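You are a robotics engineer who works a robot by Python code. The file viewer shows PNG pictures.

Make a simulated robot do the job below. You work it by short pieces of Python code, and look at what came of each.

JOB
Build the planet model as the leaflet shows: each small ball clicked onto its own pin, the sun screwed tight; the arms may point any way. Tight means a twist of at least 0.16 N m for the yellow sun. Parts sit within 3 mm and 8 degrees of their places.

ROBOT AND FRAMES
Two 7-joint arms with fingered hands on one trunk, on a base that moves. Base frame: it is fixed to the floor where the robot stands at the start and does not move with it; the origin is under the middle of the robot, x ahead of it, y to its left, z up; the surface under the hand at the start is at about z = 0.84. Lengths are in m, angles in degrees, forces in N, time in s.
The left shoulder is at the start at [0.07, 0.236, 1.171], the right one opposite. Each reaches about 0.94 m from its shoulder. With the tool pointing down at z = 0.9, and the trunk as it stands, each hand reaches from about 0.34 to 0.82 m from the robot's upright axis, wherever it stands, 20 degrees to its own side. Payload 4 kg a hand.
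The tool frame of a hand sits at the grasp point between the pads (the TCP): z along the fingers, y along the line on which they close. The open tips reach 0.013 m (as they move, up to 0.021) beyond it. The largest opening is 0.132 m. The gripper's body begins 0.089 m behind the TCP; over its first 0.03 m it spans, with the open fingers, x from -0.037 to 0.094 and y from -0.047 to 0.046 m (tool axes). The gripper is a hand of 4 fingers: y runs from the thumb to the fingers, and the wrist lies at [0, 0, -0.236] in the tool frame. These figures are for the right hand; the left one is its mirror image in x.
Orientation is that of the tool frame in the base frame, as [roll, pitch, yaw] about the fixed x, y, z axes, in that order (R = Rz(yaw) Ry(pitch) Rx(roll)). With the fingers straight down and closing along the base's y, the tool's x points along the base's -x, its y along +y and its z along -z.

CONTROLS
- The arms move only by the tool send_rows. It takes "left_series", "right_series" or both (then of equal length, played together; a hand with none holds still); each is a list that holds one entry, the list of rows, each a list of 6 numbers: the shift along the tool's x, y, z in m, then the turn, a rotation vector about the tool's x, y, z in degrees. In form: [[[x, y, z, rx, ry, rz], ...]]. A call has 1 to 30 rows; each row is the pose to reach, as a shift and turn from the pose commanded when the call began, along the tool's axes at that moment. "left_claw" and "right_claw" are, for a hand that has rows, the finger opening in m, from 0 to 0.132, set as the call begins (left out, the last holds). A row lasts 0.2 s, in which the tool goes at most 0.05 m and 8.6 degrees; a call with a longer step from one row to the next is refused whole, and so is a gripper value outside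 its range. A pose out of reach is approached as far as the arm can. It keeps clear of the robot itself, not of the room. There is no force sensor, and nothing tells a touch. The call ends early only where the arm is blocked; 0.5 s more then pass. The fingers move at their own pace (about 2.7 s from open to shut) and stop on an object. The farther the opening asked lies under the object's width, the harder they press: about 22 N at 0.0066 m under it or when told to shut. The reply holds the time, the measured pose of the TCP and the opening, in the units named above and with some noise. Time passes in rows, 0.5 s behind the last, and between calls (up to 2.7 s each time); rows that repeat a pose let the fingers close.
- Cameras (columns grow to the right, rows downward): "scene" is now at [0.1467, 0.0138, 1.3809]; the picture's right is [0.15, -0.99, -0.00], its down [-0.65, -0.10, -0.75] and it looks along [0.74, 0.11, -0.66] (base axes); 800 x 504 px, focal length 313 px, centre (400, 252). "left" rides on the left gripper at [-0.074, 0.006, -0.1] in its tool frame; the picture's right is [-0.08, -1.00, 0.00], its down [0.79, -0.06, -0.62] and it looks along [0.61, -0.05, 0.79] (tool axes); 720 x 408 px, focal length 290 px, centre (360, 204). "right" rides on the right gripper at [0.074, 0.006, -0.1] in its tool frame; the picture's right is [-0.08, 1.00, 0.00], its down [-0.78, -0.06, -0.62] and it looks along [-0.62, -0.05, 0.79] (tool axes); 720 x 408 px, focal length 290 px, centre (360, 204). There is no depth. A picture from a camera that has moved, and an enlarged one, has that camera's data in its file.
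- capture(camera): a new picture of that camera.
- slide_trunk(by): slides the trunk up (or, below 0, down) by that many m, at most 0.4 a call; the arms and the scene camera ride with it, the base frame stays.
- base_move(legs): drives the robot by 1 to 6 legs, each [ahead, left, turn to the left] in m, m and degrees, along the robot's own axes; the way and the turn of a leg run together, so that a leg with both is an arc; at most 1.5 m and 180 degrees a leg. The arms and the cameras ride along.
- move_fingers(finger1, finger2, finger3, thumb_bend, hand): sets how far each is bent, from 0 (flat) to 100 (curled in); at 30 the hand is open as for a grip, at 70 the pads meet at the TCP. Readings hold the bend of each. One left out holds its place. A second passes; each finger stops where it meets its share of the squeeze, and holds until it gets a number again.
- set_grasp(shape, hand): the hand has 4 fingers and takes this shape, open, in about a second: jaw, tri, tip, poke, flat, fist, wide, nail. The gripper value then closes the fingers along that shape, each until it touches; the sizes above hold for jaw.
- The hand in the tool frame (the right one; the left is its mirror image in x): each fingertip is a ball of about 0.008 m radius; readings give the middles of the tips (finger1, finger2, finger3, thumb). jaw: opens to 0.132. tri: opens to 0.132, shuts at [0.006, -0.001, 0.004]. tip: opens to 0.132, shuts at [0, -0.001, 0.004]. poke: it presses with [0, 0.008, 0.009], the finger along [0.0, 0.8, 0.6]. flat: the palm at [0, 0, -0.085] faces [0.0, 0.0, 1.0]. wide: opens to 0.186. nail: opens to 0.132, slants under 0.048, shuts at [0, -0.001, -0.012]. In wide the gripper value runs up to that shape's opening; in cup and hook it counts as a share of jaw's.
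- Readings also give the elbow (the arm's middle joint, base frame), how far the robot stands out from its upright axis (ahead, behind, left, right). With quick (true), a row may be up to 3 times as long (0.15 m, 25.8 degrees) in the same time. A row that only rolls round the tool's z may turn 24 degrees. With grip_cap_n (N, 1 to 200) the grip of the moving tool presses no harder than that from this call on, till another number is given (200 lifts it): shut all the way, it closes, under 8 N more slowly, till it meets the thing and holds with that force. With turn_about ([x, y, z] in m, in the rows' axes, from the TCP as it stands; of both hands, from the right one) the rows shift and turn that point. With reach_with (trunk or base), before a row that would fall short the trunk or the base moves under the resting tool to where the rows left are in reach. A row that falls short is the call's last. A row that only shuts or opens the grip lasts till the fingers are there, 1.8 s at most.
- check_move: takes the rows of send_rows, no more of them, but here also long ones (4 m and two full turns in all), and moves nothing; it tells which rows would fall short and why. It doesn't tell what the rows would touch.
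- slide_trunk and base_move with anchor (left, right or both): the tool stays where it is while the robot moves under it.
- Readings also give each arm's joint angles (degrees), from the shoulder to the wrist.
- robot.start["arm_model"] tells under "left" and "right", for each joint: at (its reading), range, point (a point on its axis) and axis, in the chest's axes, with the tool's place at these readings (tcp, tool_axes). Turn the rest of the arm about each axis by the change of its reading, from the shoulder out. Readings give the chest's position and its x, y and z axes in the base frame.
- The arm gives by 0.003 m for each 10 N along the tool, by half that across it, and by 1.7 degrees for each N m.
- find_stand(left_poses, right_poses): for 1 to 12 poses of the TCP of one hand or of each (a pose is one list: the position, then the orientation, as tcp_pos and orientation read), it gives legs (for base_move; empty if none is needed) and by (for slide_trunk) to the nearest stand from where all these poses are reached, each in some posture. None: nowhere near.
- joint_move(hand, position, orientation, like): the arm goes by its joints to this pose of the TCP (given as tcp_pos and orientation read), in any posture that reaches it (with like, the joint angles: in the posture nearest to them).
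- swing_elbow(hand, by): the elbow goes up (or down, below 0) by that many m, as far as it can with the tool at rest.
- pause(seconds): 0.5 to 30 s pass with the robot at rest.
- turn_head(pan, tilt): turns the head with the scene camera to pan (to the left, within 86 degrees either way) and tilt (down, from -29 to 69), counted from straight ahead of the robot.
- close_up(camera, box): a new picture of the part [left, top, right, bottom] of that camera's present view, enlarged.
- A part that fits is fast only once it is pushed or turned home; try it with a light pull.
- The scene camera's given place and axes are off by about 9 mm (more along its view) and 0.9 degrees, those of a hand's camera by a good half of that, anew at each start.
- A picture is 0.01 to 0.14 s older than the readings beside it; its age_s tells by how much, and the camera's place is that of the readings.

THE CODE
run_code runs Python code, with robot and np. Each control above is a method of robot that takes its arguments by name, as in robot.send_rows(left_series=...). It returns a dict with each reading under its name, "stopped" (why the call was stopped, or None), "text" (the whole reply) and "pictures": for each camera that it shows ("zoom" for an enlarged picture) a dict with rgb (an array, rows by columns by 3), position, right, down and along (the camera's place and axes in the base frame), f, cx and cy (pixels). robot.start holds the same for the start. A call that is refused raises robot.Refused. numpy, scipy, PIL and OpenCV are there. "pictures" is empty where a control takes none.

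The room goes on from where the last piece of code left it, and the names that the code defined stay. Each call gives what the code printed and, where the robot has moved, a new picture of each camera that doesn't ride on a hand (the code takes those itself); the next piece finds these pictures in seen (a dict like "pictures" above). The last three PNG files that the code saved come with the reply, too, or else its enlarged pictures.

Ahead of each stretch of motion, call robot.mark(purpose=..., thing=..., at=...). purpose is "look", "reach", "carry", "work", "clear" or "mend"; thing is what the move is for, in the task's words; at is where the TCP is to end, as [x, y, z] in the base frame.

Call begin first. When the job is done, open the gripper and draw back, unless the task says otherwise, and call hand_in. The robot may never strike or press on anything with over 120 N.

Request:
begin()

```text
The code runs in /workdir/runs/start0.
t: 0.0
left_tcp_pos: [0.4453, 0.191, 1.1847]
left_orientation: [179.9, 0.0, -179.9]
left_gripper_width: 0.1319
left_shape: jaw
left_bend: [30.0, 30.0, 30.0, 30.0]
left_fingertips: [[-0.0237, 0.0738, 0.005], [-0.0004, 0.0738, 0.0052], [0.0229, 0.0741, 0.005], [0.0, -0.0762, 0.0043]]
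left_joint angles: [157.5, 28.2, -125.2, 103.8, -83.7, 55.4, -120.4]
left_elbow: [0.2074, 0.3782, 1.4596]
right_tcp_pos: [0.4554, -0.1675, 1.12]
right_orientation: [180.0, -0.1, -179.9]
right_gripper_width: 0.1319
right_shape: jaw
right_bend: [30.0, 30.0, 30.0, 30.0]
right_fingertips: [[0.0226, 0.0736, 0.0047], [0.0005, 0.0747, 0.0049], [-0.023, 0.0741, 0.0044], [-0.0001, -0.0752, 0.004]]
right_joint angles: [143.9, 31.8, -113.7, 109.0, -83.7, 44.2, 69.9]
right_elbow: [0.2636, -0.3932, 1.4157]
trunk travel left (down, up): [-0.65, 0.29]
robot x, y, heading: [0.0014, -0.0002, 0.2]
stands out: [0.546, 0.288, 0.456, 0.47]
chest position: [0.003, 0.0003, 1.1704]
chest axes: [[1.0, 0.0, -0.0029], [0.0, 1.0, 0.0], [0.0029, 0.0, 1.0]]
head pan, tilt: [8.5, 41.3]
at 0 s; pictures: scene
```

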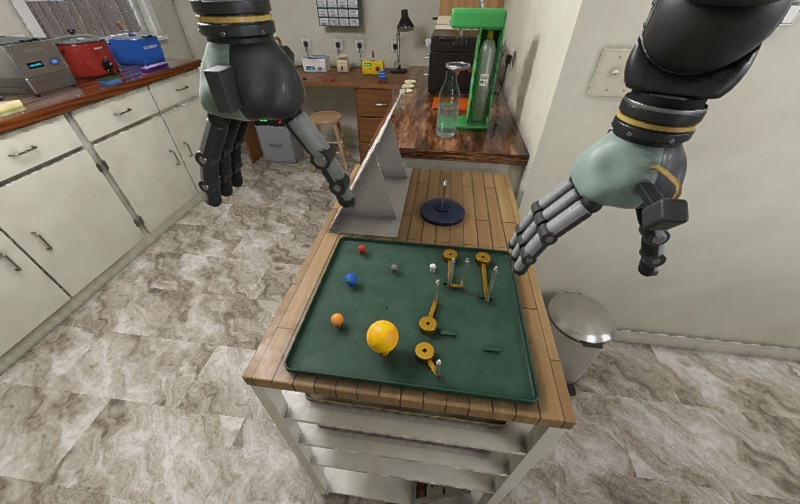

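```python
from PIL import Image
print(robot.start.keys())
print(robot.start['arm_model'])
r=robot.close_up(camera='scene',box=[280,220,560,410]); Image.fromarray(r['pictures']['zoom']['rgb']).save('z1.png')
print(r['text']); print(r['pictures']['zoom']['rgb'].shape)
r=robot.capture(camera='left'); Image.fromarray(r['pictures']['left']['rgb']).save('l.png')
r=robot.capture(camera='right'); Image.fromarray(r['pictures']['right']['rgb']).save('r.png')
```

```text
dict_keys(['stopped', 'text', 't', 'left_tcp_pos', 'left_orientation', 'left_gripper_width', 'left_shape', 'left_bend', 'left_fingertips', 'left_joint angles', 'left_elbow', 'right_tcp_pos', 'right_orientation', 'right_gripper_width', 'right_shape', 'right_bend', 'right_fingertips', 'right_joint angles', 'right_elbow', 'trunk travel left (down, up)', 'robot x, y, heading', 'stands out', 'chest position', 'chest axes', 'head pan, tilt', 'pictures', 'arm_model'])
{'left': {'at': [157.54, 28.23, -125.22, 103.78, -83.72, 55.36, -120.35], 'range': [[-66.0, 170.0], [-23.0, 147.0], [-147.0, 147.0], [2.0, 144.0], [-84.0, 84.0], [-115.0, 115.0], [-172.0, 172.0]], 'point': [[0.0666, 0.1622, 0.0005], [0.0666, 0.2355, 0.0005], [0.1014, 0.2848, 0.0854], [0.204, 0.3772, 0.288], [0.382, 0.1588, 0.2973], [0.4379, 0.1915, 0.2529], [0.4382, 0.1915, 0.1979]], 'axis': [[0.0, -1.0, 0.0], [-0.9253, 0.0, 0.3792], [-0.3341, -0.473, -0.8152], [0.6525, 0.5081, -0.5622], [-0.4866, -0.2879, -0.8248], [-0.5061, 0.8625, -0.0025], [-0.0045, 0.0002, 1.0]], 'slides': [False, False, False, False, False, False, False], 'tcp': [0.439, 0.1914, 0.0166], 'tool_axes': [[-1.0, -0.001, -0.0045], [-0.001, 1.0, -0.0002], [0.0045, -0.0002, -1.0]]}, 'right': {'at': [143.91, 31.85, -113.71, 108.96, -83.69, 44.24, 69.89], 'range': [[-66.0, 170.0], [-23.0, 147.0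], [-147.0, 147.0], [2.0, 144.0], [-84.0, 84.0], [-115.0, 115.0], [-172.0, 172.0]], 'point': [[0.0666, -0.1623, 0.0005], [0.0666, -0.2355, 0.0005], [0.1185, -0.2905, 0.0721], [0.2588, -0.3944, 0.2443], [0.3959, -0.148, 0.2448], [0.4476, -0.1669, 0.1888], [0.4478, -0.1669, 0.1338]], 'axis': [[0.0, -1.0, 0.0], [0.8098, 0.0, -0.5867], [0.4984, -0.5277, 0.6879], [-0.6169, 0.3416, 0.7091], [0.6693, -0.2464, 0.701], [0.3438, 0.939, 0.0018], [0.005, 0.0001, -1.0]], 'slides': [False, False, False, False, False, False, False], 'tcp': [0.4487, -0.1669, -0.0475], 'tool_axes': [[-1.0, 0.0001, -0.005], [0.0001, 1.0, 0.0001], [0.005, 0.0001, -1.0]]}}
2.65 times; it has an f, cx and cy of its own
(504, 800, 3)
at 0 s; pictures: z1.png, l.png, r.png
```

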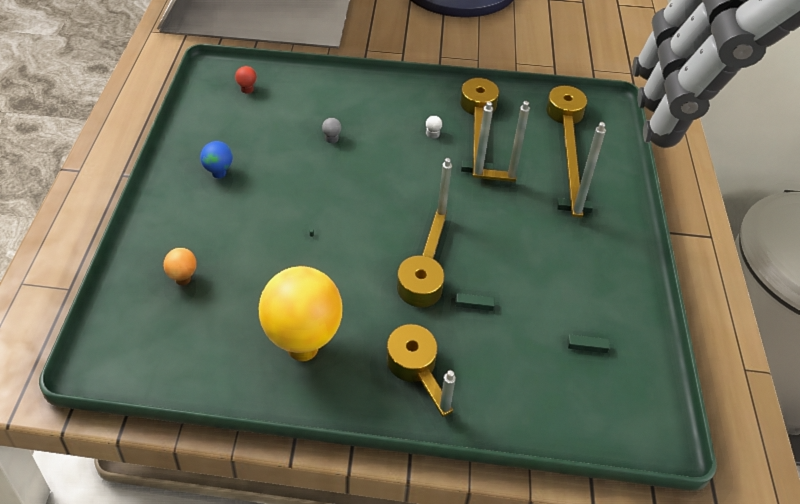

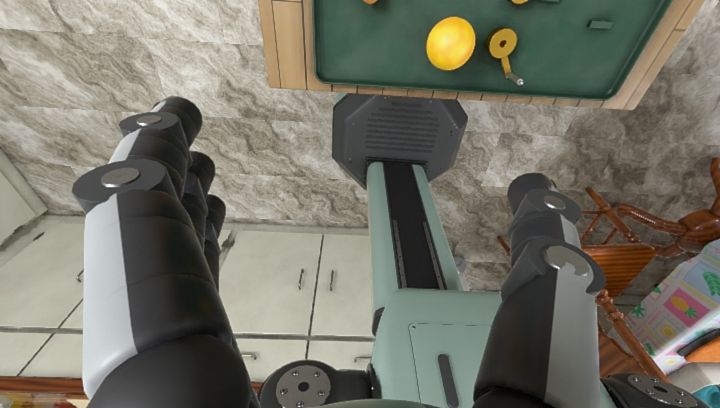

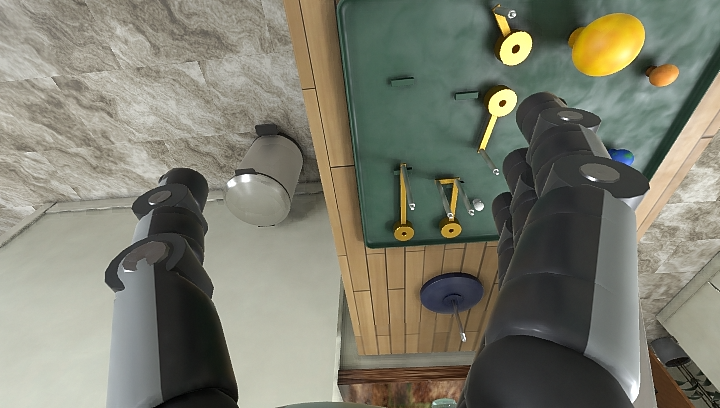

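```python
r=robot.close_up(camera='scene',box=[300,70,500,250]); Image.fromarray(r['pictures']['zoom']['rgb']).save('z1.png')
r=robot.close_up(camera='scene',box=[390,160,523,244]); Image.fromarray(r['pictures']['zoom']['rgb']).save('z2.png')
r=robot.close_up(camera='scene',box=[400,235,533,319]); Image.fromarray(r['pictures']['zoom']['rgb']).save('z3.png')
for k,v in robot.start['pictures'].items(): print(k,{a:b for a,b in v.items() if a!='rgb'})
```

```text
scene {'position': array([0.1467, 0.0138, 1.3809]), 'right': array([ 1.470e-01, -9.891e-01, -4.000e-04]), 'down': array([-0.6547, -0.097 , -0.7496]), 'along': array([ 0.7415,  0.1104, -0.6618]), 'f': 312.8, 'cx': 400.0, 'cy': 252.0, 'age_s': 0.035}
right {'position': array([ 0.3822, -0.1601,  1.2194]), 'right': array([ 0.0777,  0.997 , -0.001 ]), 'down': array([ 0.7861, -0.0607,  0.6151]), 'along': array([ 0.6132, -0.0485, -0.7885]), 'f': 290.0, 'cx': 360.0, 'cy': 204.0, 'age_s': 0.033}
left {'position': array([0.5206, 0.1978, 1.2849]), 'right': array([ 0.0785, -0.9969, -0.002 ]), 'down': array([-0.7844, -0.0631,  0.617 ]), 'along': array([-0.6152, -0.0469, -0.7869]), 'f': 290.0, 'cx': 360.0, 'cy': 204.0, 'age_s': 0.042}
at 0 s; pictures: z1.png, z2.png, z3.png
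```

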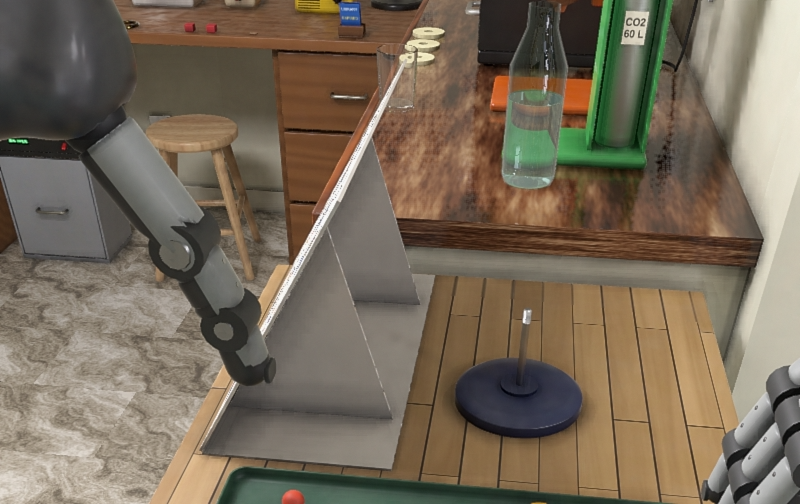

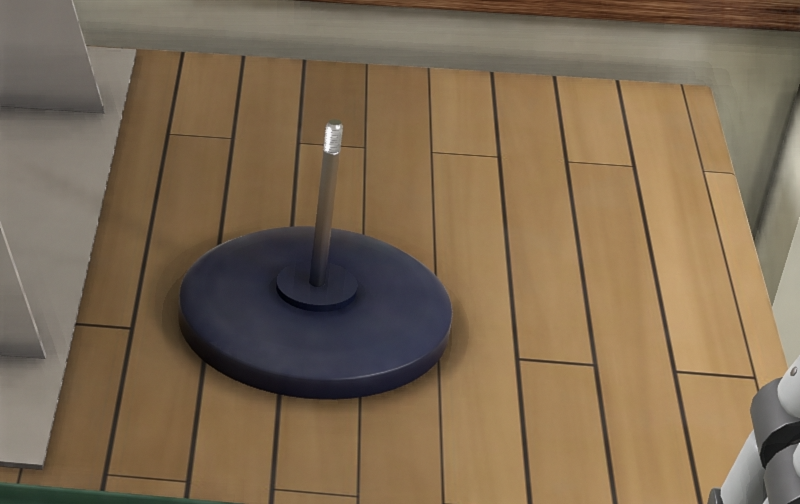

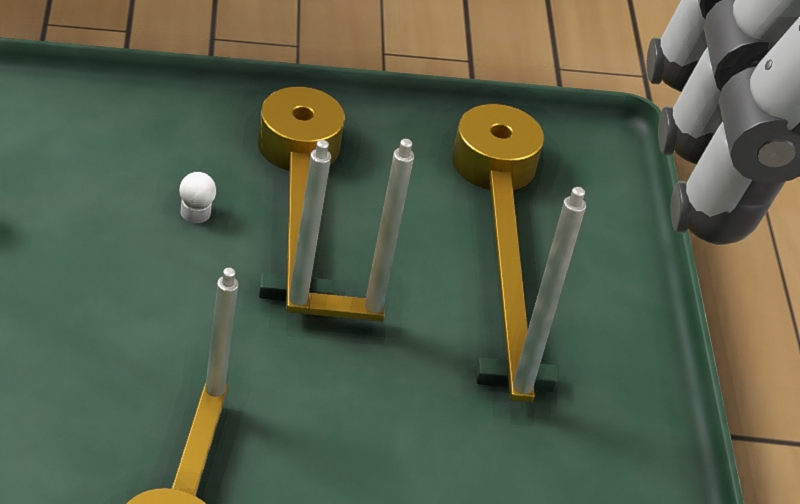

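```python
import cv2
from scipy.spatial.transform import Rotation as Rot
np.set_printoptions(precision=4,suppress=True,linewidth=150)
def ray(p,u,v):
    d=np.array(p['along'])+np.array(p['right'])*(u-p['cx'])/p['f']+np.array(p['down'])*(v-p['cy'])/p['f']
    return np.array(p['position']),d/np.linalg.norm(d)
def hit(p,u,v,z):
    o,d=ray(p,u,v); return o+d*(z-o[2])/d[2]
def proj(p,X):
    d=np.array(X)-p['position']; z=d@p['along']
    return np.array([p['cx']+p['f']*(d@p['right'])/z,p['cy']+p['f']*(d@p['down'])/z])
def tri(obs):
    A=np.zeros((3,3));b=np.zeros(3)
    for p,u,v in obs:
        o,d=ray(p,u,v);M=np.eye(3)-np.outer(d,d);A+=M;b+=M@o
    X=np.linalg.solve(A,b)
    return X,[np.round(proj(p,X)-[u,v],1) for p,u,v in obs]
S0=robot.start['pictures']['scene'];R0=robot.start['pictures']['right'];L0=robot.start['pictures']['left']
for n,(u,v) in dict(tblNL=(243,378),tblNR=(576,424),tblFR=(508,174),stand_nl=(330,233),stand_nr=(397,237),stand_fr=(411,168),base=(442,213),trayNL=(286,367),trayNR=(538,402),trayFR=(510,250),trayFL=(342,238)).items():
    print(n,hit(S0,u,v,0.84))
print('sun',tri([(S0,382,337),(R0,608,44),(L0,451,43)]))
print('hub1',tri([(S0,424.5,350.5),(R0,515,48),(L0,503,42)]))
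print('hub2',tri([(S0,427.5,323),(R0,503,100)]))
print('hub3',tri([(S0,450,254),(R0,451,231)]))
print('hub4',tri([(S0,483,256.5),(R0,404,234)]))
print('post',tri([(S0,445.5,181),(R0,463,340)]))
```

```text
tblNL [0.3735 0.3325 0.84  ]
tblNR [ 0.3804 -0.2377  0.84  ]
tblFR [ 1.2347 -0.2218  0.84  ]
stand_nl [0.8036 0.3102 0.84  ]
stand_nr [0.8135 0.1214 0.84  ]
stand_fr [1.2302 0.1332 0.84  ]
base [0.9488 0.004  0.84  ]
trayNL [0.4048 0.265  0.84  ]
trayNR [ 0.4074 -0.1834  0.84  ]
trayFR [ 0.803  -0.1811  0.84  ]
trayFL [0.7869 0.2705 0.84  ]
sun (array([0.461 , 0.0884, 0.8879]), [array([2.9, 1.3]), array([-0.3,  7. ]), array([-4.9,  4.4])])
hub1 (array([0.4641, 0.0105, 0.8555]), [array([2.4, 1.6]), array([0.9, 6.2]), array([-3.7,  3.3])])
hub2 (array([0.52  , 0.0111, 0.8587]), [array([1.5, 3.1]), array([3.2, 4.3])])
hub3 (array([ 0.7508, -0.0259,  0.846 ]), [array([0.3, 1.6]), array([0.9, 2.3])])
hub4 (array([ 0.7509, -0.1086,  0.8476]), [array([0.5, 1.9]), array([1.1, 2.6])])
post (array([0.9825, 0.0038, 0.9259]), [array([-0.3,  1.2]), array([0.1, 1.9])])
at 0 s; pictures: none, as the robot has not moved
```

```python
for n,(u,v) in dict(wall1=(800,356),wall2=(615,335),bin=(570,388),cabL=(0,372),cabL2=(200,205),legR=(480,503),legL=(327,497)).items():
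    print(n,hit(S0,u,v,0.0))
for z in (0.25,0.3,0.35):print('bin top',hit(S0,581,318,z),hit(S0,548,310,z),hit(S0,615,325,z))
print('bin',tri([(S0,581,316),(R0,257,197)]))
for z in (0.1,0.2,0.3): print('robot base',[hit(L0,u,v,z) for u,v in [(347,94),(457,99),(467,117),(333,106)]])
# leaflet top corners: assume x as the stand's near and far end
for (u,v),x in (((380,126),0.80),((402,91),1.23)):
    o,d=ray(S0,u,v);print(o+d*(x-o[0])/d[0])
print(robot.find_stand(right_poses=[[0.96,0.0,0.95,180,0,180],[0.46,0.01,0.86,180,0,180],[0.75,-0.1,0.86,180,0,180]])['text'])
print(robot.find_stand(right_poses=[[0.96,0.0,0.95,180,0,180]])['text'])
```

```text
wall1 [ 1.225  -1.7839  0.    ]
wall2 [ 1.2194 -0.9408  0.    ]
bin [ 0.8969 -0.6422  0.    ]
cabL [0.5867 1.9611 0.    ]
cabL2 [2.0231 1.9192 0.    ]
legR [ 0.424  -0.2271  0.    ]
legL [0.3617 0.3071 0.    ]
bin top [ 1.0959 -0.6513  0.25  ] [ 1.1204 -0.5165  0.25  ] [ 1.0786 -0.7862  0.25  ]
bin top [ 1.0539 -0.6219  0.3   ] [ 1.0774 -0.493   0.3   ] [ 1.0374 -0.7508  0.3   ]
bin top [ 1.012  -0.5925  0.35  ] [ 1.0343 -0.4696  0.35  ] [ 0.9962 -0.7154  0.35  ]
bin (array([ 0.9015, -0.5195,  0.4883]), [array([2.1, 1. ]), array([2.2, 0.8])])
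robot base [array([0.1478, 0.223 , 0.1   ]), array([ 0.1632, -0.2212,  0.1   ]), array([ 0.0931, -0.2843,  0.1   ]), array([0.095 , 0.2779, 0.1   ])]
robot base [array([0.1793, 0.2209, 0.2   ]), array([ 0.1934, -0.1858,  0.2   ]), array([ 0.1292, -0.2436,  0.2   ]), array([0.131 , 0.2711, 0.2   ])]
robot base [array([0.2107, 0.2188, 0.3   ]), array([ 0.2235, -0.1505,  0.3   ]), array([ 0.1653, -0.2029,  0.3   ]), array([0.1669, 0.2643, 0.3   ])]
[0.8    0.1533 1.1448]
[1.23   0.1684 1.1039]
legs: [[0.525, 0.675, 0.0]]
by: 0.0
legs: [[0.525, 0.675, 0.0]]
by: 0.0
at 0 s; pictures: scene
```

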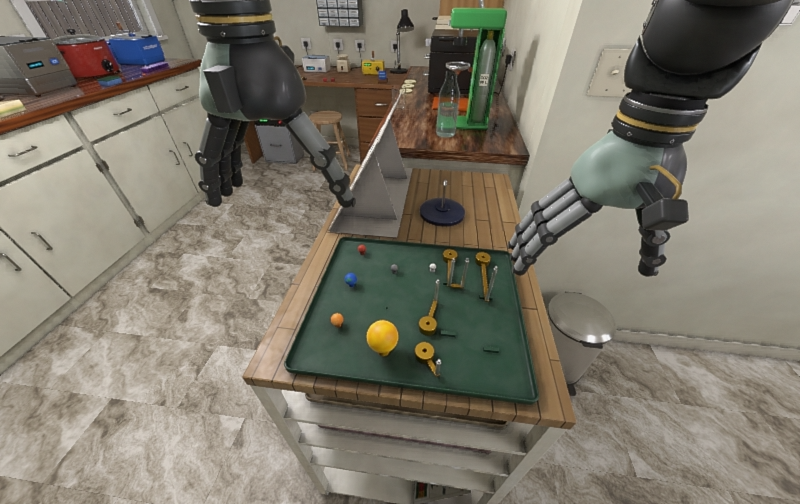

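```python
from scipy.spatial.transform import Slerp
def RO(o): return Rot.from_euler('xyz',o,degrees=True)
def OR(R): return R.as_euler('xyz',degrees=True)
last=dict(robot.start)
def upd(r):
    for k,v in r.items():
        if k not in('pictures','text'): last[k]=v
    return r
def meas(h): return np.array(last[h+'_tcp_pos']),RO(last[h+'_orientation'])
cmd={h:meas(h) for h in('left','right')}
def rows_of(h,poses,base=None):
    p0,R0_=base or cmd[h]
    return [list(map(float,np.r_[R0_.inv().apply(p-p0),(R0_.inv()*R).as_rotvec(degrees=True)])) for p,R in poses]
def line(a,b,step=0.04,ang=7.5,n=None,ease=True):
    (p0,Ra),(p1,Rb)=a,b
    d=np.linalg.norm(p1-p0);th=np.degrees((Ra.inv()*Rb).magnitude())
    k=1.25 if ease else 1
    n=n or max(1,int(np.ceil(k*max(d/step,th/ang))))
    t=np.arange(1,n+1)/n
    if ease and n>3:
        ta=0.2; v=1/(1-ta)
        t=np.where(t<ta,v*t*t/(2*ta),np.where(t>1-ta,1-v*(1-t)**2/(2*ta),v*(t-ta/2)))
    rv=(Ra.inv()*Rb).as_rotvec()
    return [(p0+(p1-p0)*s,Ra*Rot.from_rotvec(rv*s)) for s in t]
CAM={'left':(np.array([-0.074,0.006,-0.1]),np.array([[-0.08,-1,0],[0.79,-0.06,-0.62],[0.61,-0.05,0.79]])),
     'right':(np.array([0.074,0.006,-0.1]),np.array([[-0.08,1,0],[-0.78,-0.06,-0.62],[-0.62,-0.05,0.79]]))}
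for h,P in(('left',L0),('right',R0)):
    p,R=meas(h); CAM[h]=(R.inv().apply(P['position']-p),np.array([R.inv().apply(P[k]) for k in('right','down','along')])); print(CAM[h])
def lookpose(h,c,tgt,down=(0,0,-1)):
    a=np.array(tgt)-c;a/=np.linalg.norm(a);d=np.array(down,float);d-=a*(d@a);d/=np.linalg.norm(d);r=np.cross(d,a)
    R=Rot.from_matrix(np.array([r,d,a]).T@CAM[h][1]); return c-R.apply(CAM[h][0]),R
for dn in[(0,0,-1),(0,0,1)]:
  for c in ([0.66,0.5,1.25],[0.7,0.5,1.2]):
    P=lookpose('left',np.array(c),[1.015,0.23,0.98],dn); print(P[0],OR(P[1]),P[1].as_matrix()[:,2])
    print(robot.check_move(left_series=[rows_of('left',line(cmd['left'],P,n=20))])['text'])
```

```text
(array([-0.0753,  0.0068, -0.1002]), array([[-0.0768, -0.997 ,  0.0003],
       [ 0.7845, -0.0607, -0.6171],
       [ 0.6153, -0.0472,  0.7868]]))
(array([ 0.0734,  0.0075, -0.0993]), array([[-0.0794,  0.9969,  0.0009],
       [-0.7849, -0.0621, -0.6165],
       [-0.6145, -0.0496,  0.7874]]))
[0.7458 0.4334 1.187 ] [32.3508 81.8041 -4.6539] [ 0.79   -0.6012  0.1204]
every row is in reach
left fingertips at the last pose, as now bent (base frame): [[0.79, 0.49, 1.215], [0.793, 0.49, 1.193], [0.797, 0.489, 1.17], [0.703, 0.371, 1.181]]
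[0.7843 0.4263 1.1433] [ 23.1916  78.9246 -17.0333] [ 0.7471 -0.6408  0.1766]
every row is in reach
left fingertips at the last pose, as now bent (base frame): [[0.831, 0.481, 1.172], [0.835, 0.48, 1.149], [0.839, 0.479, 1.127], [0.738, 0.366, 1.138]]
[0.7451 0.4366 1.183 ] [-178.3214  -20.6391  -41.9632] [ 0.2816 -0.2138 -0.9354]
left hand would fall short: row 12, 13, 14, 15, 16, 17, 18, 19, 20 (row 12: joint 3, 5 at its end (1 is at the shoulder); short by 0.014 m and 4.0 degrees; another posture of the arm reaches the last pose; with reach_with the robot looks for a place from which the rows are in reach)
left fingertips at the last pose, as now bent (base frame): [[0.681, 0.395, 1.168], [0.697, 0.38, 1.176], [0.713, 0.366, 1.184], [0.796, 0.493, 1.181]]
[0.784  0.4294 1.1391] [-178.0296  -23.8814  -45.4199] [ 0.3085 -0.2641 -0.9138]
left hand would fall short: row 13, 14, 15, 16, 17, 18, 19, 20 (row 13: joint 3, 5 at its end (1 is at the shoulder); short by 0.028 m and 9.0 degrees; the last pose is in reach with the trunk moved by 0.05 m; with reach_with the robot looks for a place from which the rows are in reach)
left fingertips at the last pose, as now bent (base frame): [[0.718, 0.391, 1.123], [0.733, 0.376, 1.132], [0.748, 0.361, 1.141], [0.838, 0.482, 1.137]]
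at 0 s; pictures: scene
```

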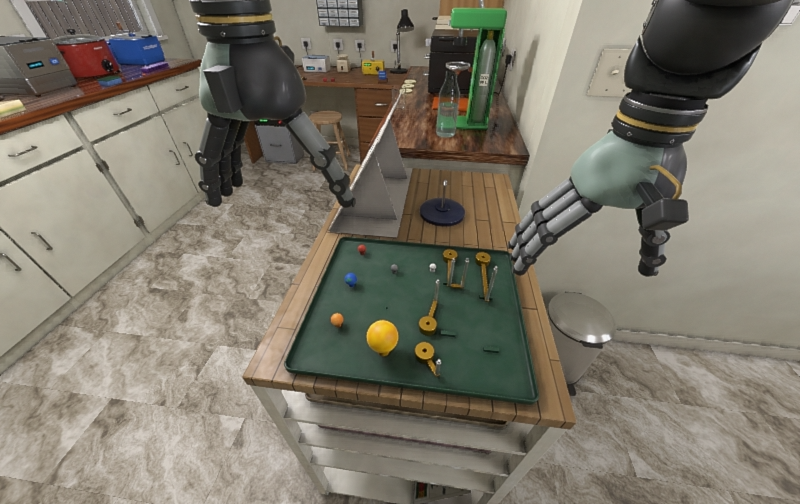

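```python
def show(r,hs=('left','right')):
    print('t',r.get('t'),'stopped',r.get('stopped'))
    for h in hs:
        p,R=meas(h)
        print(h,p,last[h+'_orientation'],'w',last[h+'_gripper_width'],'q',last[h+'_joint angles'],'err mm',np.round((p-cmd[h][0])*1000,1),'deg',np.round((R*cmd[h][1].inv()).as_rotvec(degrees=True),1))
def send(left=None,right=None,quiet=False,**kw):
    n=max(len(left or []),len(right or []))
    L={h:(P+[P[-1]]*(n-len(P))) for h,P in(('left',left),('right',right)) if P}
    for i in range(0,n,30):
        a={h+'_series':[rows_of(h,P[i:i+30])] for h,P in L.items()}
        r=upd(robot.send_rows(**a,**kw))
        for h,P in L.items(): cmd[h]=P[i:i+30][-1]
        if r['stopped']:
            print('STOPPED',r['text']);break
    if not quiet: show(r,tuple(L))
    return r
def cap(c,name=None):
    r=robot.capture(camera=c);p=r['pictures'][c]
    if name: Image.fromarray(p['rgb']).save(name)
    return p
def zoom(c,box,name=None):
    r=robot.close_up(camera=c,box=[float(b) for b in box]);p=r['pictures']['zoom']
    if name: Image.fromarray(p['rgb']).save(name)
    return p
P=lookpose('left',np.array([0.7,0.5,1.2]),[1.015,0.23,0.98],(0,0,-1))
robot.mark(purpose='look',thing='leaflet',at=list(map(float,P[0])))
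r=send(left=line(cmd['left'],P))
L1=cap('left','l.png')
```

```text
t 4.8 stopped None
left [0.7842 0.426  1.1429] [22.8, 79.1, -17.3] w 0.132 q [90.0, 59.5, -114.5, 55.4, 44.8, 36.9, -158.7] err mm [-0.1 -0.3 -0.4] deg [-0.   0.2  0.1]
at 5 s; pictures: scene, l.png
```

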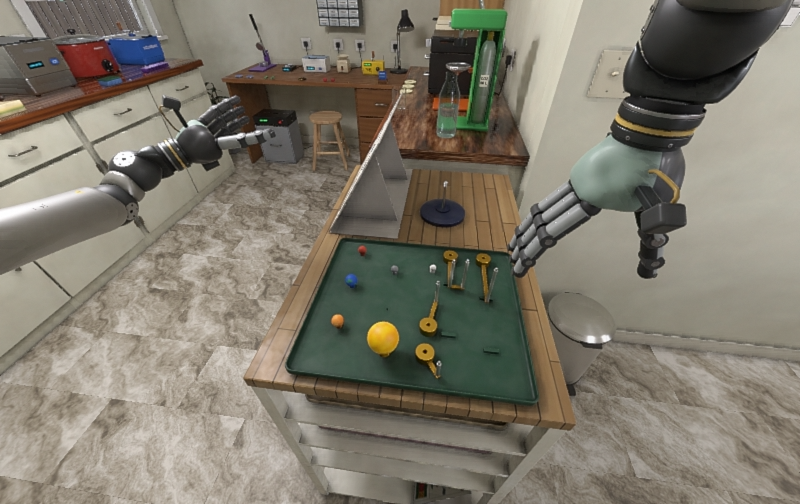

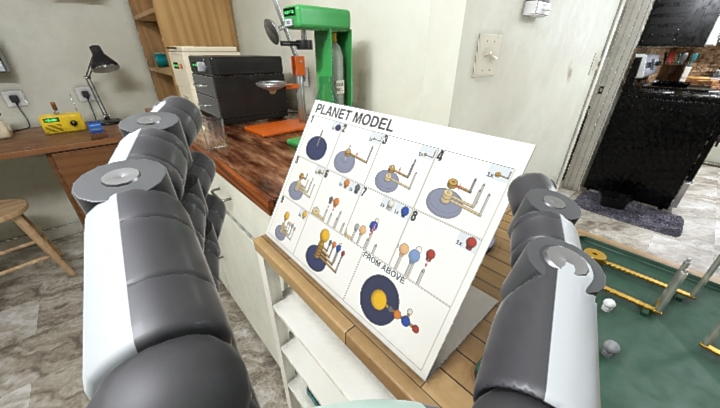

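```python
tiles=[]
for y0 in range(90,390,60):
    for x0 in range(255,540,105):
        tiles.append(zoom('left',[x0,y0,x0+120,y0+68]))
corn=np.float32([[316,99],[536,145],[425,380],[267,234]])
W,Hh=2100,1500
Hm=cv2.getPerspectiveTransform(corn,np.float32([[0,0],[W,0],[W,Hh],[0,Hh]]))
out=np.zeros((Hh,W,3),np.uint8)
for t in tiles:
    s=t['f']/L1['f']
    A=np.array([[1/s,0,L1['cx']-t['cx']/s],[0,1/s,L1['cy']-t['cy']/s],[0,0,1]])
    w=cv2.warpPerspective(t['rgb'],Hm@A,(W,Hh),flags=cv2.INTER_CUBIC)
    m=cv2.warpPerspective(np.pad(np.ones(np.array(t['rgb'].shape[:2])-8,np.uint8),4),Hm@A,(W,Hh),flags=cv2.INTER_NEAREST)>0
    out[m]=w[m]
leaf=out
Image.fromarray(out).resize((1400,1000),Image.LANCZOS).save('leaf.png')
Image.fromarray(out[100:1050,:1100]).save('leafL.png');Image.fromarray(out[100:1050,1000:]).save('leafR.png')
```

```text
at 5 s; pictures: leaf.png, leafL.png, leafR.png
```

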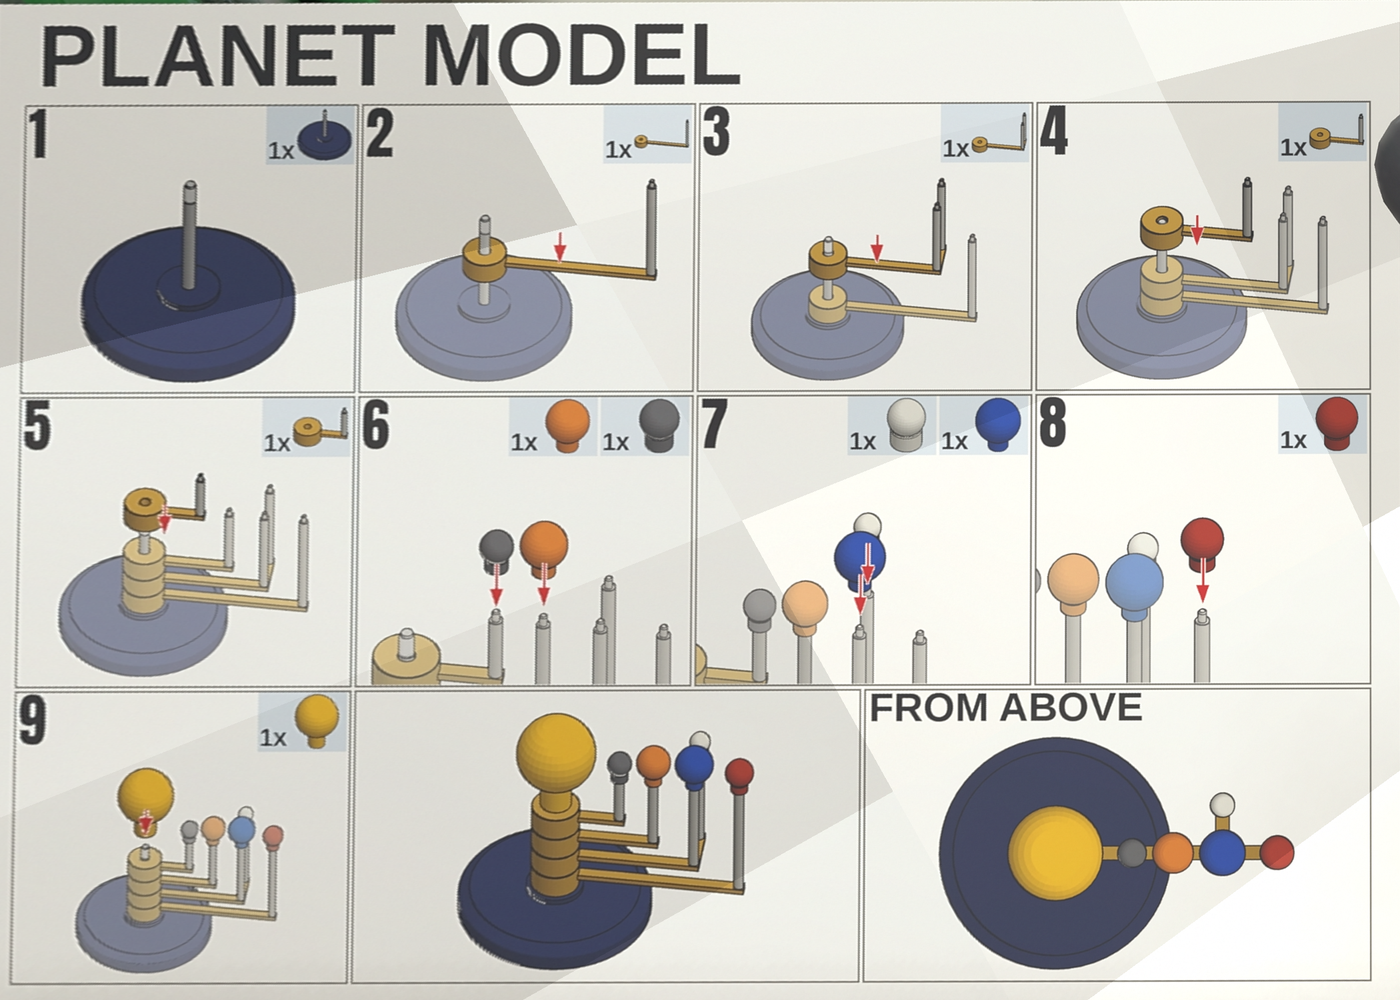

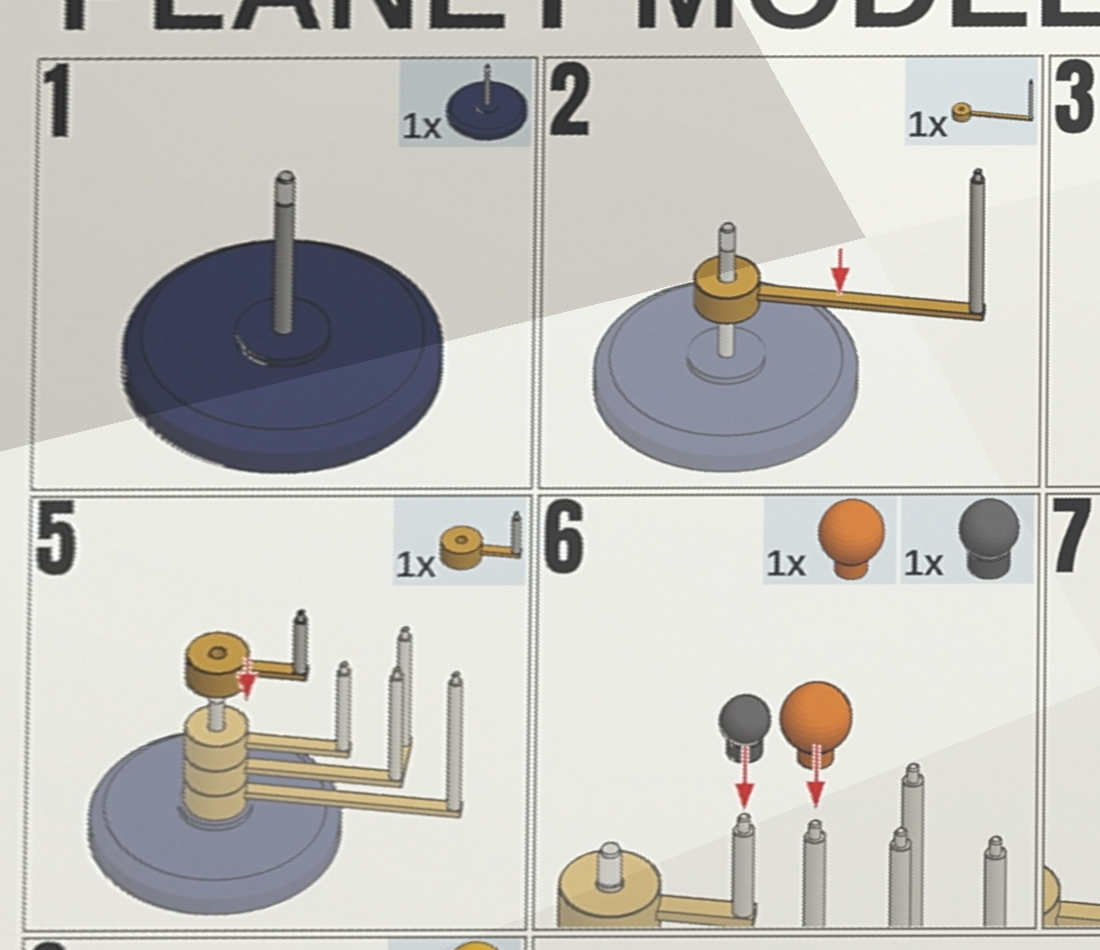

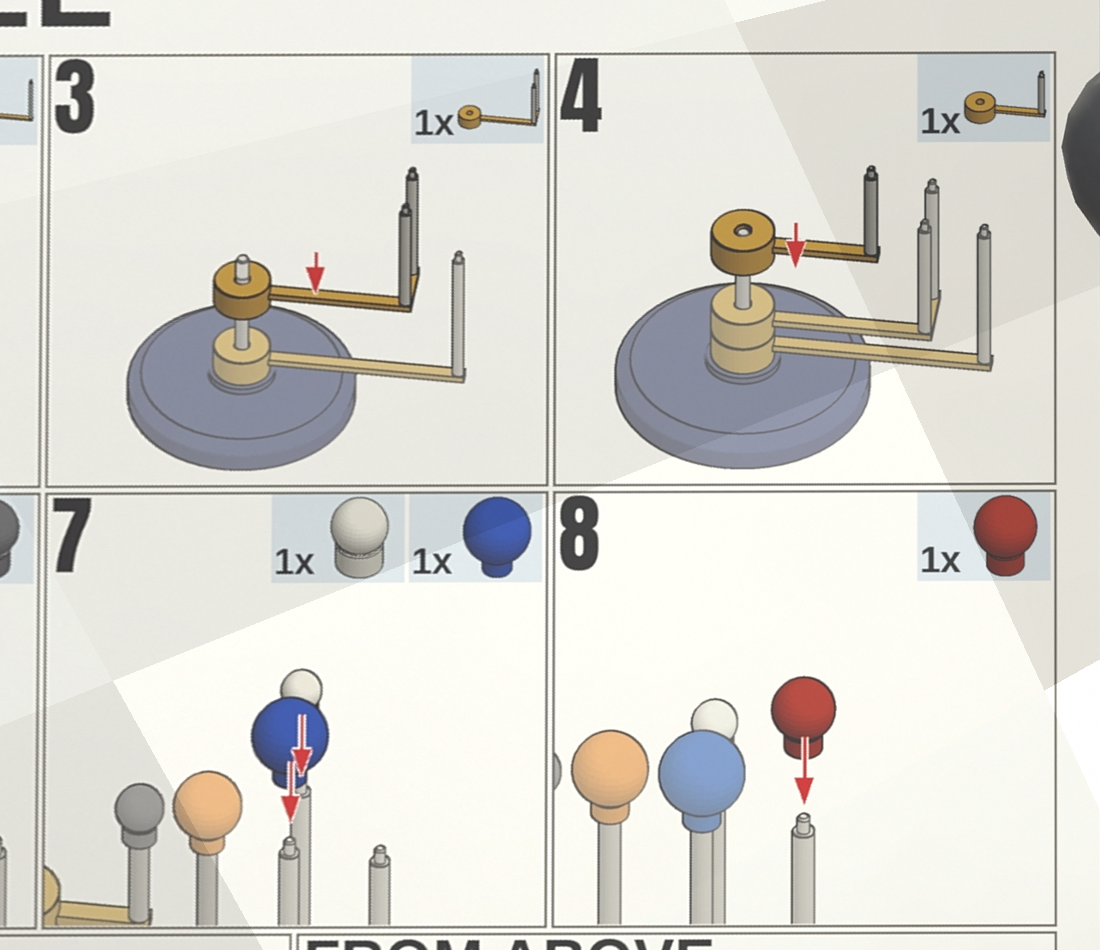

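```python
for n,(u,v) in dict(chair1=(501,239),chair2=(590,190),chair3=(655,213),c4=(717,160),c5=(720,100),c6=(640,110)).items():
    print(n,hit(L0,u,v,0.0),hit(L0,u,v,0.45))
for u,v in[(800,504),(600,504),(560,504)]:print(hit(S0,u,v,0))
for u,v in[(0,0),(0,225),(280,0),(267,130),(262,225)]:print('R',hit(R0,u,v,0))
S1=cap('scene');R1=cap('right')
Z={}
Z['s_a']=zoom('scene',[370,295,503,379],'z1.png')
Z['s_b']=zoom('scene',[315,240,448,324],'z2.png')
Z['s_c']=zoom('scene',[400,235,533,319])
Z['s_d']=zoom('scene',[390,160,523,244])
Z['s_e']=zoom('scene',[300,295,433,379])
Z['r_a']=zoom('right',[440,0,560,68]);Z['r_b']=zoom('right',[430,75,550,143]);Z['r_b2']=zoom('right',[430,120,550,188]);Z['r_c']=zoom('right',[380,155,500,223]);Z['r_c2']=zoom('right',[380,185,500,253]);Z['r_d']=zoom('right',[400,280,520,348]);Z['r_e']=zoom('right',[565,10,685,90])
Z['l_a']=zoom('left',[580,240,720,370])
Image.fromarray(np.vstack([np.hstack([Z['r_a']['rgb'],Z['r_b']['rgb']]),np.hstack([Z['r_c']['rgb'],Z['l_a']['rgb']])])).save('z3.png')
```

```text
chair1 [-0.6892 -0.7734  0.    ] [-0.2655 -0.4332  0.45  ]
chair2 [-0.2882 -1.1126  0.    ] [-0.0049 -0.6537  0.45  ]
chair3 [-0.4136 -1.5764  0.    ] [-0.0864 -0.9551  0.45  ]
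c4 [-0.0608 -1.6424  0.    ] [ 0.1428 -0.9979  0.45  ]
c5 [ 0.22   -1.4064  0.    ] [ 0.3253 -0.8446  0.45  ]
c6 [ 0.1501 -1.0873  0.    ] [ 0.2798 -0.6372  0.45  ]
[ 0.5852 -1.3304  0.    ]
[ 0.4827 -0.6409  0.    ]
[ 0.4622 -0.5029  0.    ]
R [ 0.346 -1.403  0.   ]
R [ 1.3241 -2.2789  0.    ]
R [ 0.4209 -0.4406  0.    ]
R [ 0.8824 -0.6152  0.    ]
R [ 1.438  -0.7993  0.    ]
at 5 s; pictures: z1.png, z2.png, z3.png
```

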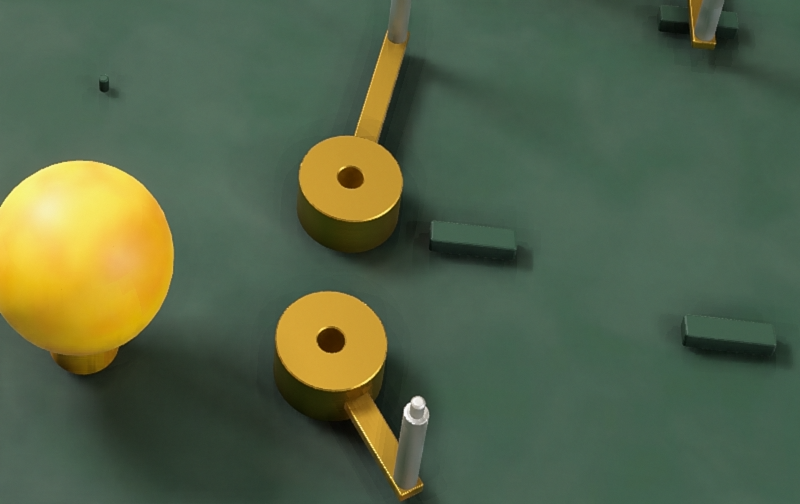

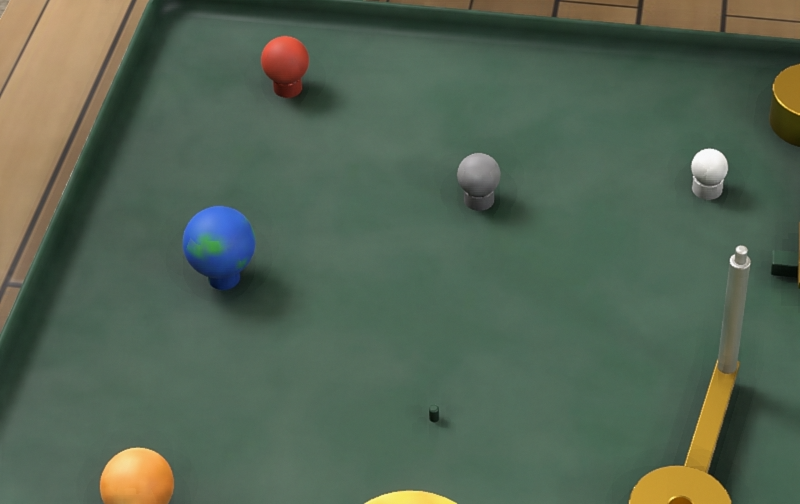

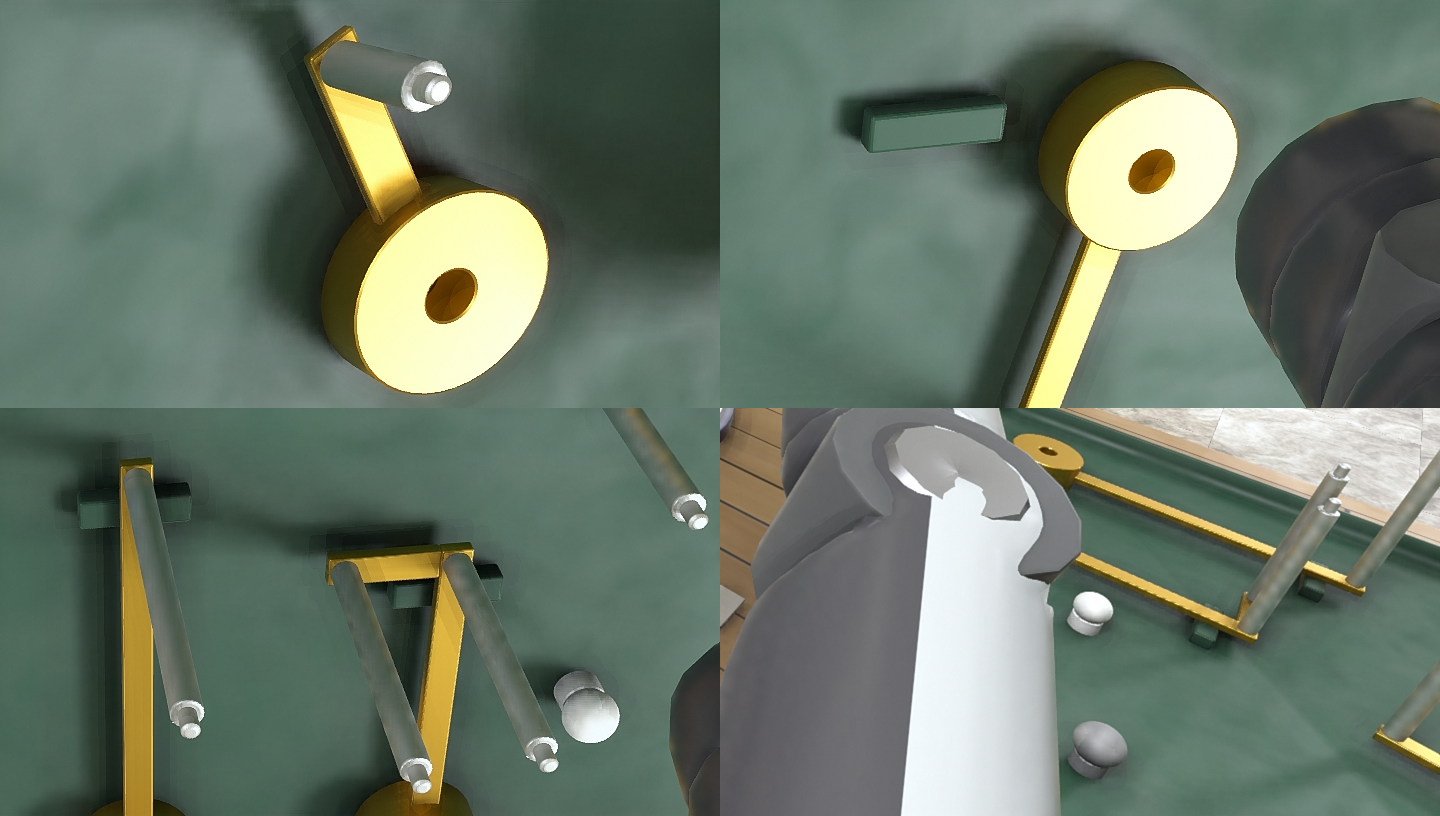

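```python
from scipy.optimize import least_squares
AM=robot.start['arm_model']
def rotm(a,t):
    a=a/np.linalg.norm(a);K=np.array([[0,-a[2],a[1]],[a[2],0,-a[0]],[-a[1],a[0],0]]);return np.eye(3)+np.sin(t)*K+(1-np.cos(t))*K@K
AMn={h:dict(at=np.array(m['at']),rng=np.array(m['range']),pt=np.array(m['point']),ax=np.array(m['axis']),tcp=np.array(m['tcp']),R=np.array(m['tool_axes']).T) for h,m in AM.items()}
def fk(h,q,jac=False):
    m=AMn[h];R=np.eye(3);t=np.zeros(3);P=[];A=[]
    for i in range(7):
        p=R@m['pt'][i]+t;a=R@m['ax'][i];P.append(p);A.append(a)
        Q=rotm(a,np.radians(q[i]-m['at'][i]));R=Q@R;t=Q@(t-p)+p
    x=R@m['tcp']+t;Rt=R@m['R']
    if jac:
        P=np.array(P);A=np.array(A);return x,Rt,np.vstack([np.cross(A,x-P).T,A.T]),P
    return x,Rt
def ik(h,p,R,q0,margin=3,it=60):
    m=AMn[h];lo=m['rng'][:,0]+margin;hi=m['rng'][:,1]-margin;q=np.clip(np.array(q0,float),lo,hi)
    for _ in range(it):
        x,Rt,J,P=fk(h,q,True);e=np.r_[p-x,0.3*Rot.from_matrix(R@Rt.T).as_rotvec()];J=J*np.array([1,1,1,.3,.3,.3])[:,None]
        if np.linalg.norm(e)<3e-4:break
        free=np.ones(7,bool)
        for k in range(3):
            Jf=J*free;dq=np.degrees(Jf.T@np.linalg.solve(Jf@Jf.T+1e-4*np.eye(6),e))
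            bad=((q<=lo+1e-6)&(dq<0))|((q>=hi-1e-6)&(dq>0))
            if not bad.any():break
            free&=~bad
        q=np.clip(q+dq*min(1,20/max(1e-9,np.abs(dq).max())),lo,hi)
    return q,np.linalg.norm(e)
def tochest(st,p,R):
    Rz=Rot.from_euler('z',st[2],degrees=True).as_matrix()
    return Rz.T@(np.array(p)-[st[0],st[1],1.1704+st[3]])-[0.003,0,0],Rz.T@R
def down(yaw): return RO([180,0,yaw])
x,R=fk('left',last['left_joint angles']);print(x+last['chest position'],last['left_tcp_pos'])
T=dict(mars=(0.755,-0.108,0.855),earth=(0.755,-0.026,0.855),venus=(0.52,0.011,0.855),merc=(0.465,0.01,0.855),sun=(0.462,0.088,0.88),orange=(0.52,0.19,0.86),blue=(0.63,0.19,0.86),red=(0.74,0.19,0.86),grey=(0.68,0.1,0.86),white=(0.7,0.015,0.86),postlo=(0.97,0,0.865),posthi=(0.97,0,1.0))
def reachq(h,st,p,yaw=None):
    best=None
    for y in ([yaw] if yaw is not None else [st[2]+180,st[2]+90,st[2]-90]):
        pp,RR=tochest(st,p,down(y).as_matrix())
        for q0 in ([100,40,-70,70,-50,50,0],AMn[h]['at']):
            q0=np.array(q0,float);q0[6]=0
            q,e=ik(h,pp,RR,q0)
            if best is None or e<best[1]:best=(q,e)
            if e<1e-3:return best
    return best
for st in [(0.55,-0.5,75,0),(0.5,-0.5,60,0),(0.5,-0.5,60,-0.1),(0.52,-0.47,90,0),(0.14,-0.05,40,0),(0.14,0.0,50,0)]:
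    print(st)
    for h in('right','left'):
        print(' ',h,{n:int(reachq(h,st,p)[1]*1000) for n,p in T.items()})
```

```text
[0.7813 0.4262 1.149 ] [0.7842, 0.426, 1.1429]
(0.55, -0.5, 75, 0)
  right {'mars': 0, 'earth': 0, 'venus': 0, 'merc': 21, 'sun': 54, 'orange': 90, 'blue': 39, 'red': 21, 'grey': 0, 'white': 0, 'postlo': 0, 'posthi': 0}
  left {'mars': 0, 'earth': 0, 'venus': 0, 'merc': 0, 'sun': 0, 'orange': 0, 'blue': 0, 'red': 22, 'grey': 0, 'white': 0, 'postlo': 95, 'posthi': 96}
(0.5, -0.5, 60, 0)
  right {'mars': 0, 'earth': 0, 'venus': 34, 'merc': 64, 'sun': 101, 'orange': 147, 'blue': 106, 'red': 71, 'grey': 26, 'white': 0, 'postlo': 0, 'posthi': 0}
  left {'mars': 0, 'earth': 0, 'venus': 0, 'merc': 0, 'sun': 0, 'orange': 0, 'blue': 0, 'red': 0, 'grey': 0, 'white': 0, 'postlo': 61, 'posthi': 60}
(0.5, -0.5, 60, -0.1)
  right {'mars': 0, 'earth': 0, 'venus': 33, 'merc': 63, 'sun': 102, 'orange': 134, 'blue': 100, 'red': 70, 'grey': 28, 'white': 0, 'postlo': 0, 'posthi': 6}
  left {'mars': 0, 'earth': 0, 'venus': 0, 'merc': 0, 'sun': 0, 'orange': 0, 'blue': 0, 'red': 10, 'grey': 0, 'white': 0, 'postlo': 59, 'posthi': 66}
(0.52, -0.47, 90, 0)
  right {'mars': 0, 'earth': 0, 'venus': 0, 'merc': 0, 'sun': 0, 'orange': 0, 'blue': 0, 'red': 0, 'grey': 0, 'white': 0, 'postlo': 0, 'posthi': 20}
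  left {'mars': 28, 'earth': 31, 'venus': 0, 'merc': 0, 'sun': 0, 'orange': 0, 'blue': 31, 'red': 91, 'grey': 17, 'white': 2, 'postlo': 192, 'posthi': 193}
(0.14, -0.05, 40, 0)
  right {'mars': 0, 'earth': 0, 'venus': 10, 'merc': 35, 'sun': 0, 'orange': 0, 'blue': 0, 'red': 0, 'grey': 0, 'white': 0, 'postlo': 0, 'posthi': 19}
  left {'mars': 180, 'earth': 138, 'venus': 6, 'merc': 0, 'sun': 0, 'orange': 0, 'blue': 0, 'red': 59, 'grey': 41, 'white': 86, 'postlo': 302, 'posthi': 263}
(0.14, 0.0, 50, 0)
  right {'mars': 0, 'earth': 0, 'venus': 66, 'merc': 97, 'sun': 56, 'orange': 0, 'blue': 0, 'red': 0, 'grey': 0, 'white': 0, 'postlo': 0, 'posthi': 31}
  left {'mars': 263, 'earth': 217, 'venus': 77, 'merc': 61, 'sun': 10, 'orange': 0, 'blue': 45, 'red': 118, 'grey': 110, 'white': 161, 'postlo': 405, 'posthi': 335}
at 5 s; pictures: none, as the robot has not moved
```

```python
def marg(h,st,p,yaw):
    pp,RR=tochest(st,p,down(yaw).as_matrix());best=-1;bq=None
    for mg in (2,8,16,24):
        ok=False
        for q0 in ([bq] if bq is not None else [[100,40,-70,70,-50,50,0],np.r_[AMn[h]['at'][:6],0]]):
            q,e=ik(h,pp,RR,q0,margin=mg)
            if e<1e-3: ok=True;bq=q;best=mg;break
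        if not ok:break
    return best
YW=dict(mars=0,earth=0,venus=0,merc=35,sun=40,orange=40,blue=40,red=40,grey=40,white=40,postlo=37,posthi=37)
for st in [(0.5,-0.48,80,0),(0.5,-0.48,80,0.08),(0.5,-0.48,80,0.16),(0.49,-0.48,88,0.08),(0.49,-0.48,88,0.16)]:
    print(st,{n:marg('right',st,p,YW[n]) for n,p in T.items()})
a=zoom('scene',[520,280,660,400],'z1.png');b=zoom('right',[200,110,340,240],'z2.png')
```

```text
(0.5, -0.48, 80, 0) {'mars': 16, 'earth': 16, 'venus': 16, 'merc': 8, 'sun': 2, 'orange': -1, 'blue': 2, 'red': 8, 'grey': 16, 'white': 16, 'postlo': 8, 'posthi': 8}
(0.5, -0.48, 80, 0.08) {'mars': 16, 'earth': 16, 'venus': 16, 'merc': 8, 'sun': 2, 'orange': -1, 'blue': 2, 'red': 8, 'grey': 16, 'white': 16, 'postlo': 16, 'posthi': 8}
(0.5, -0.48, 80, 0.16) {'mars': 24, 'earth': 24, 'venus': 16, 'merc': 8, 'sun': -1, 'orange': -1, 'blue': -1, 'red': -1, 'grey': 24, 'white': 24, 'postlo': 24, 'posthi': 16}
(0.49, -0.48, 88, 0.08) {'mars': 8, 'earth': 16, 'venus': 24, 'merc': 16, 'sun': 16, 'orange': 8, 'blue': 16, 'red': 16, 'grey': 16, 'white': 16, 'postlo': 16, 'posthi': 2}
(0.49, -0.48, 88, 0.16) {'mars': 16, 'earth': 24, 'venus': 24, 'merc': 16, 'sun': 8, 'orange': -1, 'blue': 16, 'red': 16, 'grey': 24, 'white': 24, 'postlo': 24, 'posthi': 8}
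at 5 s; pictures: z1.png, z2.png
```

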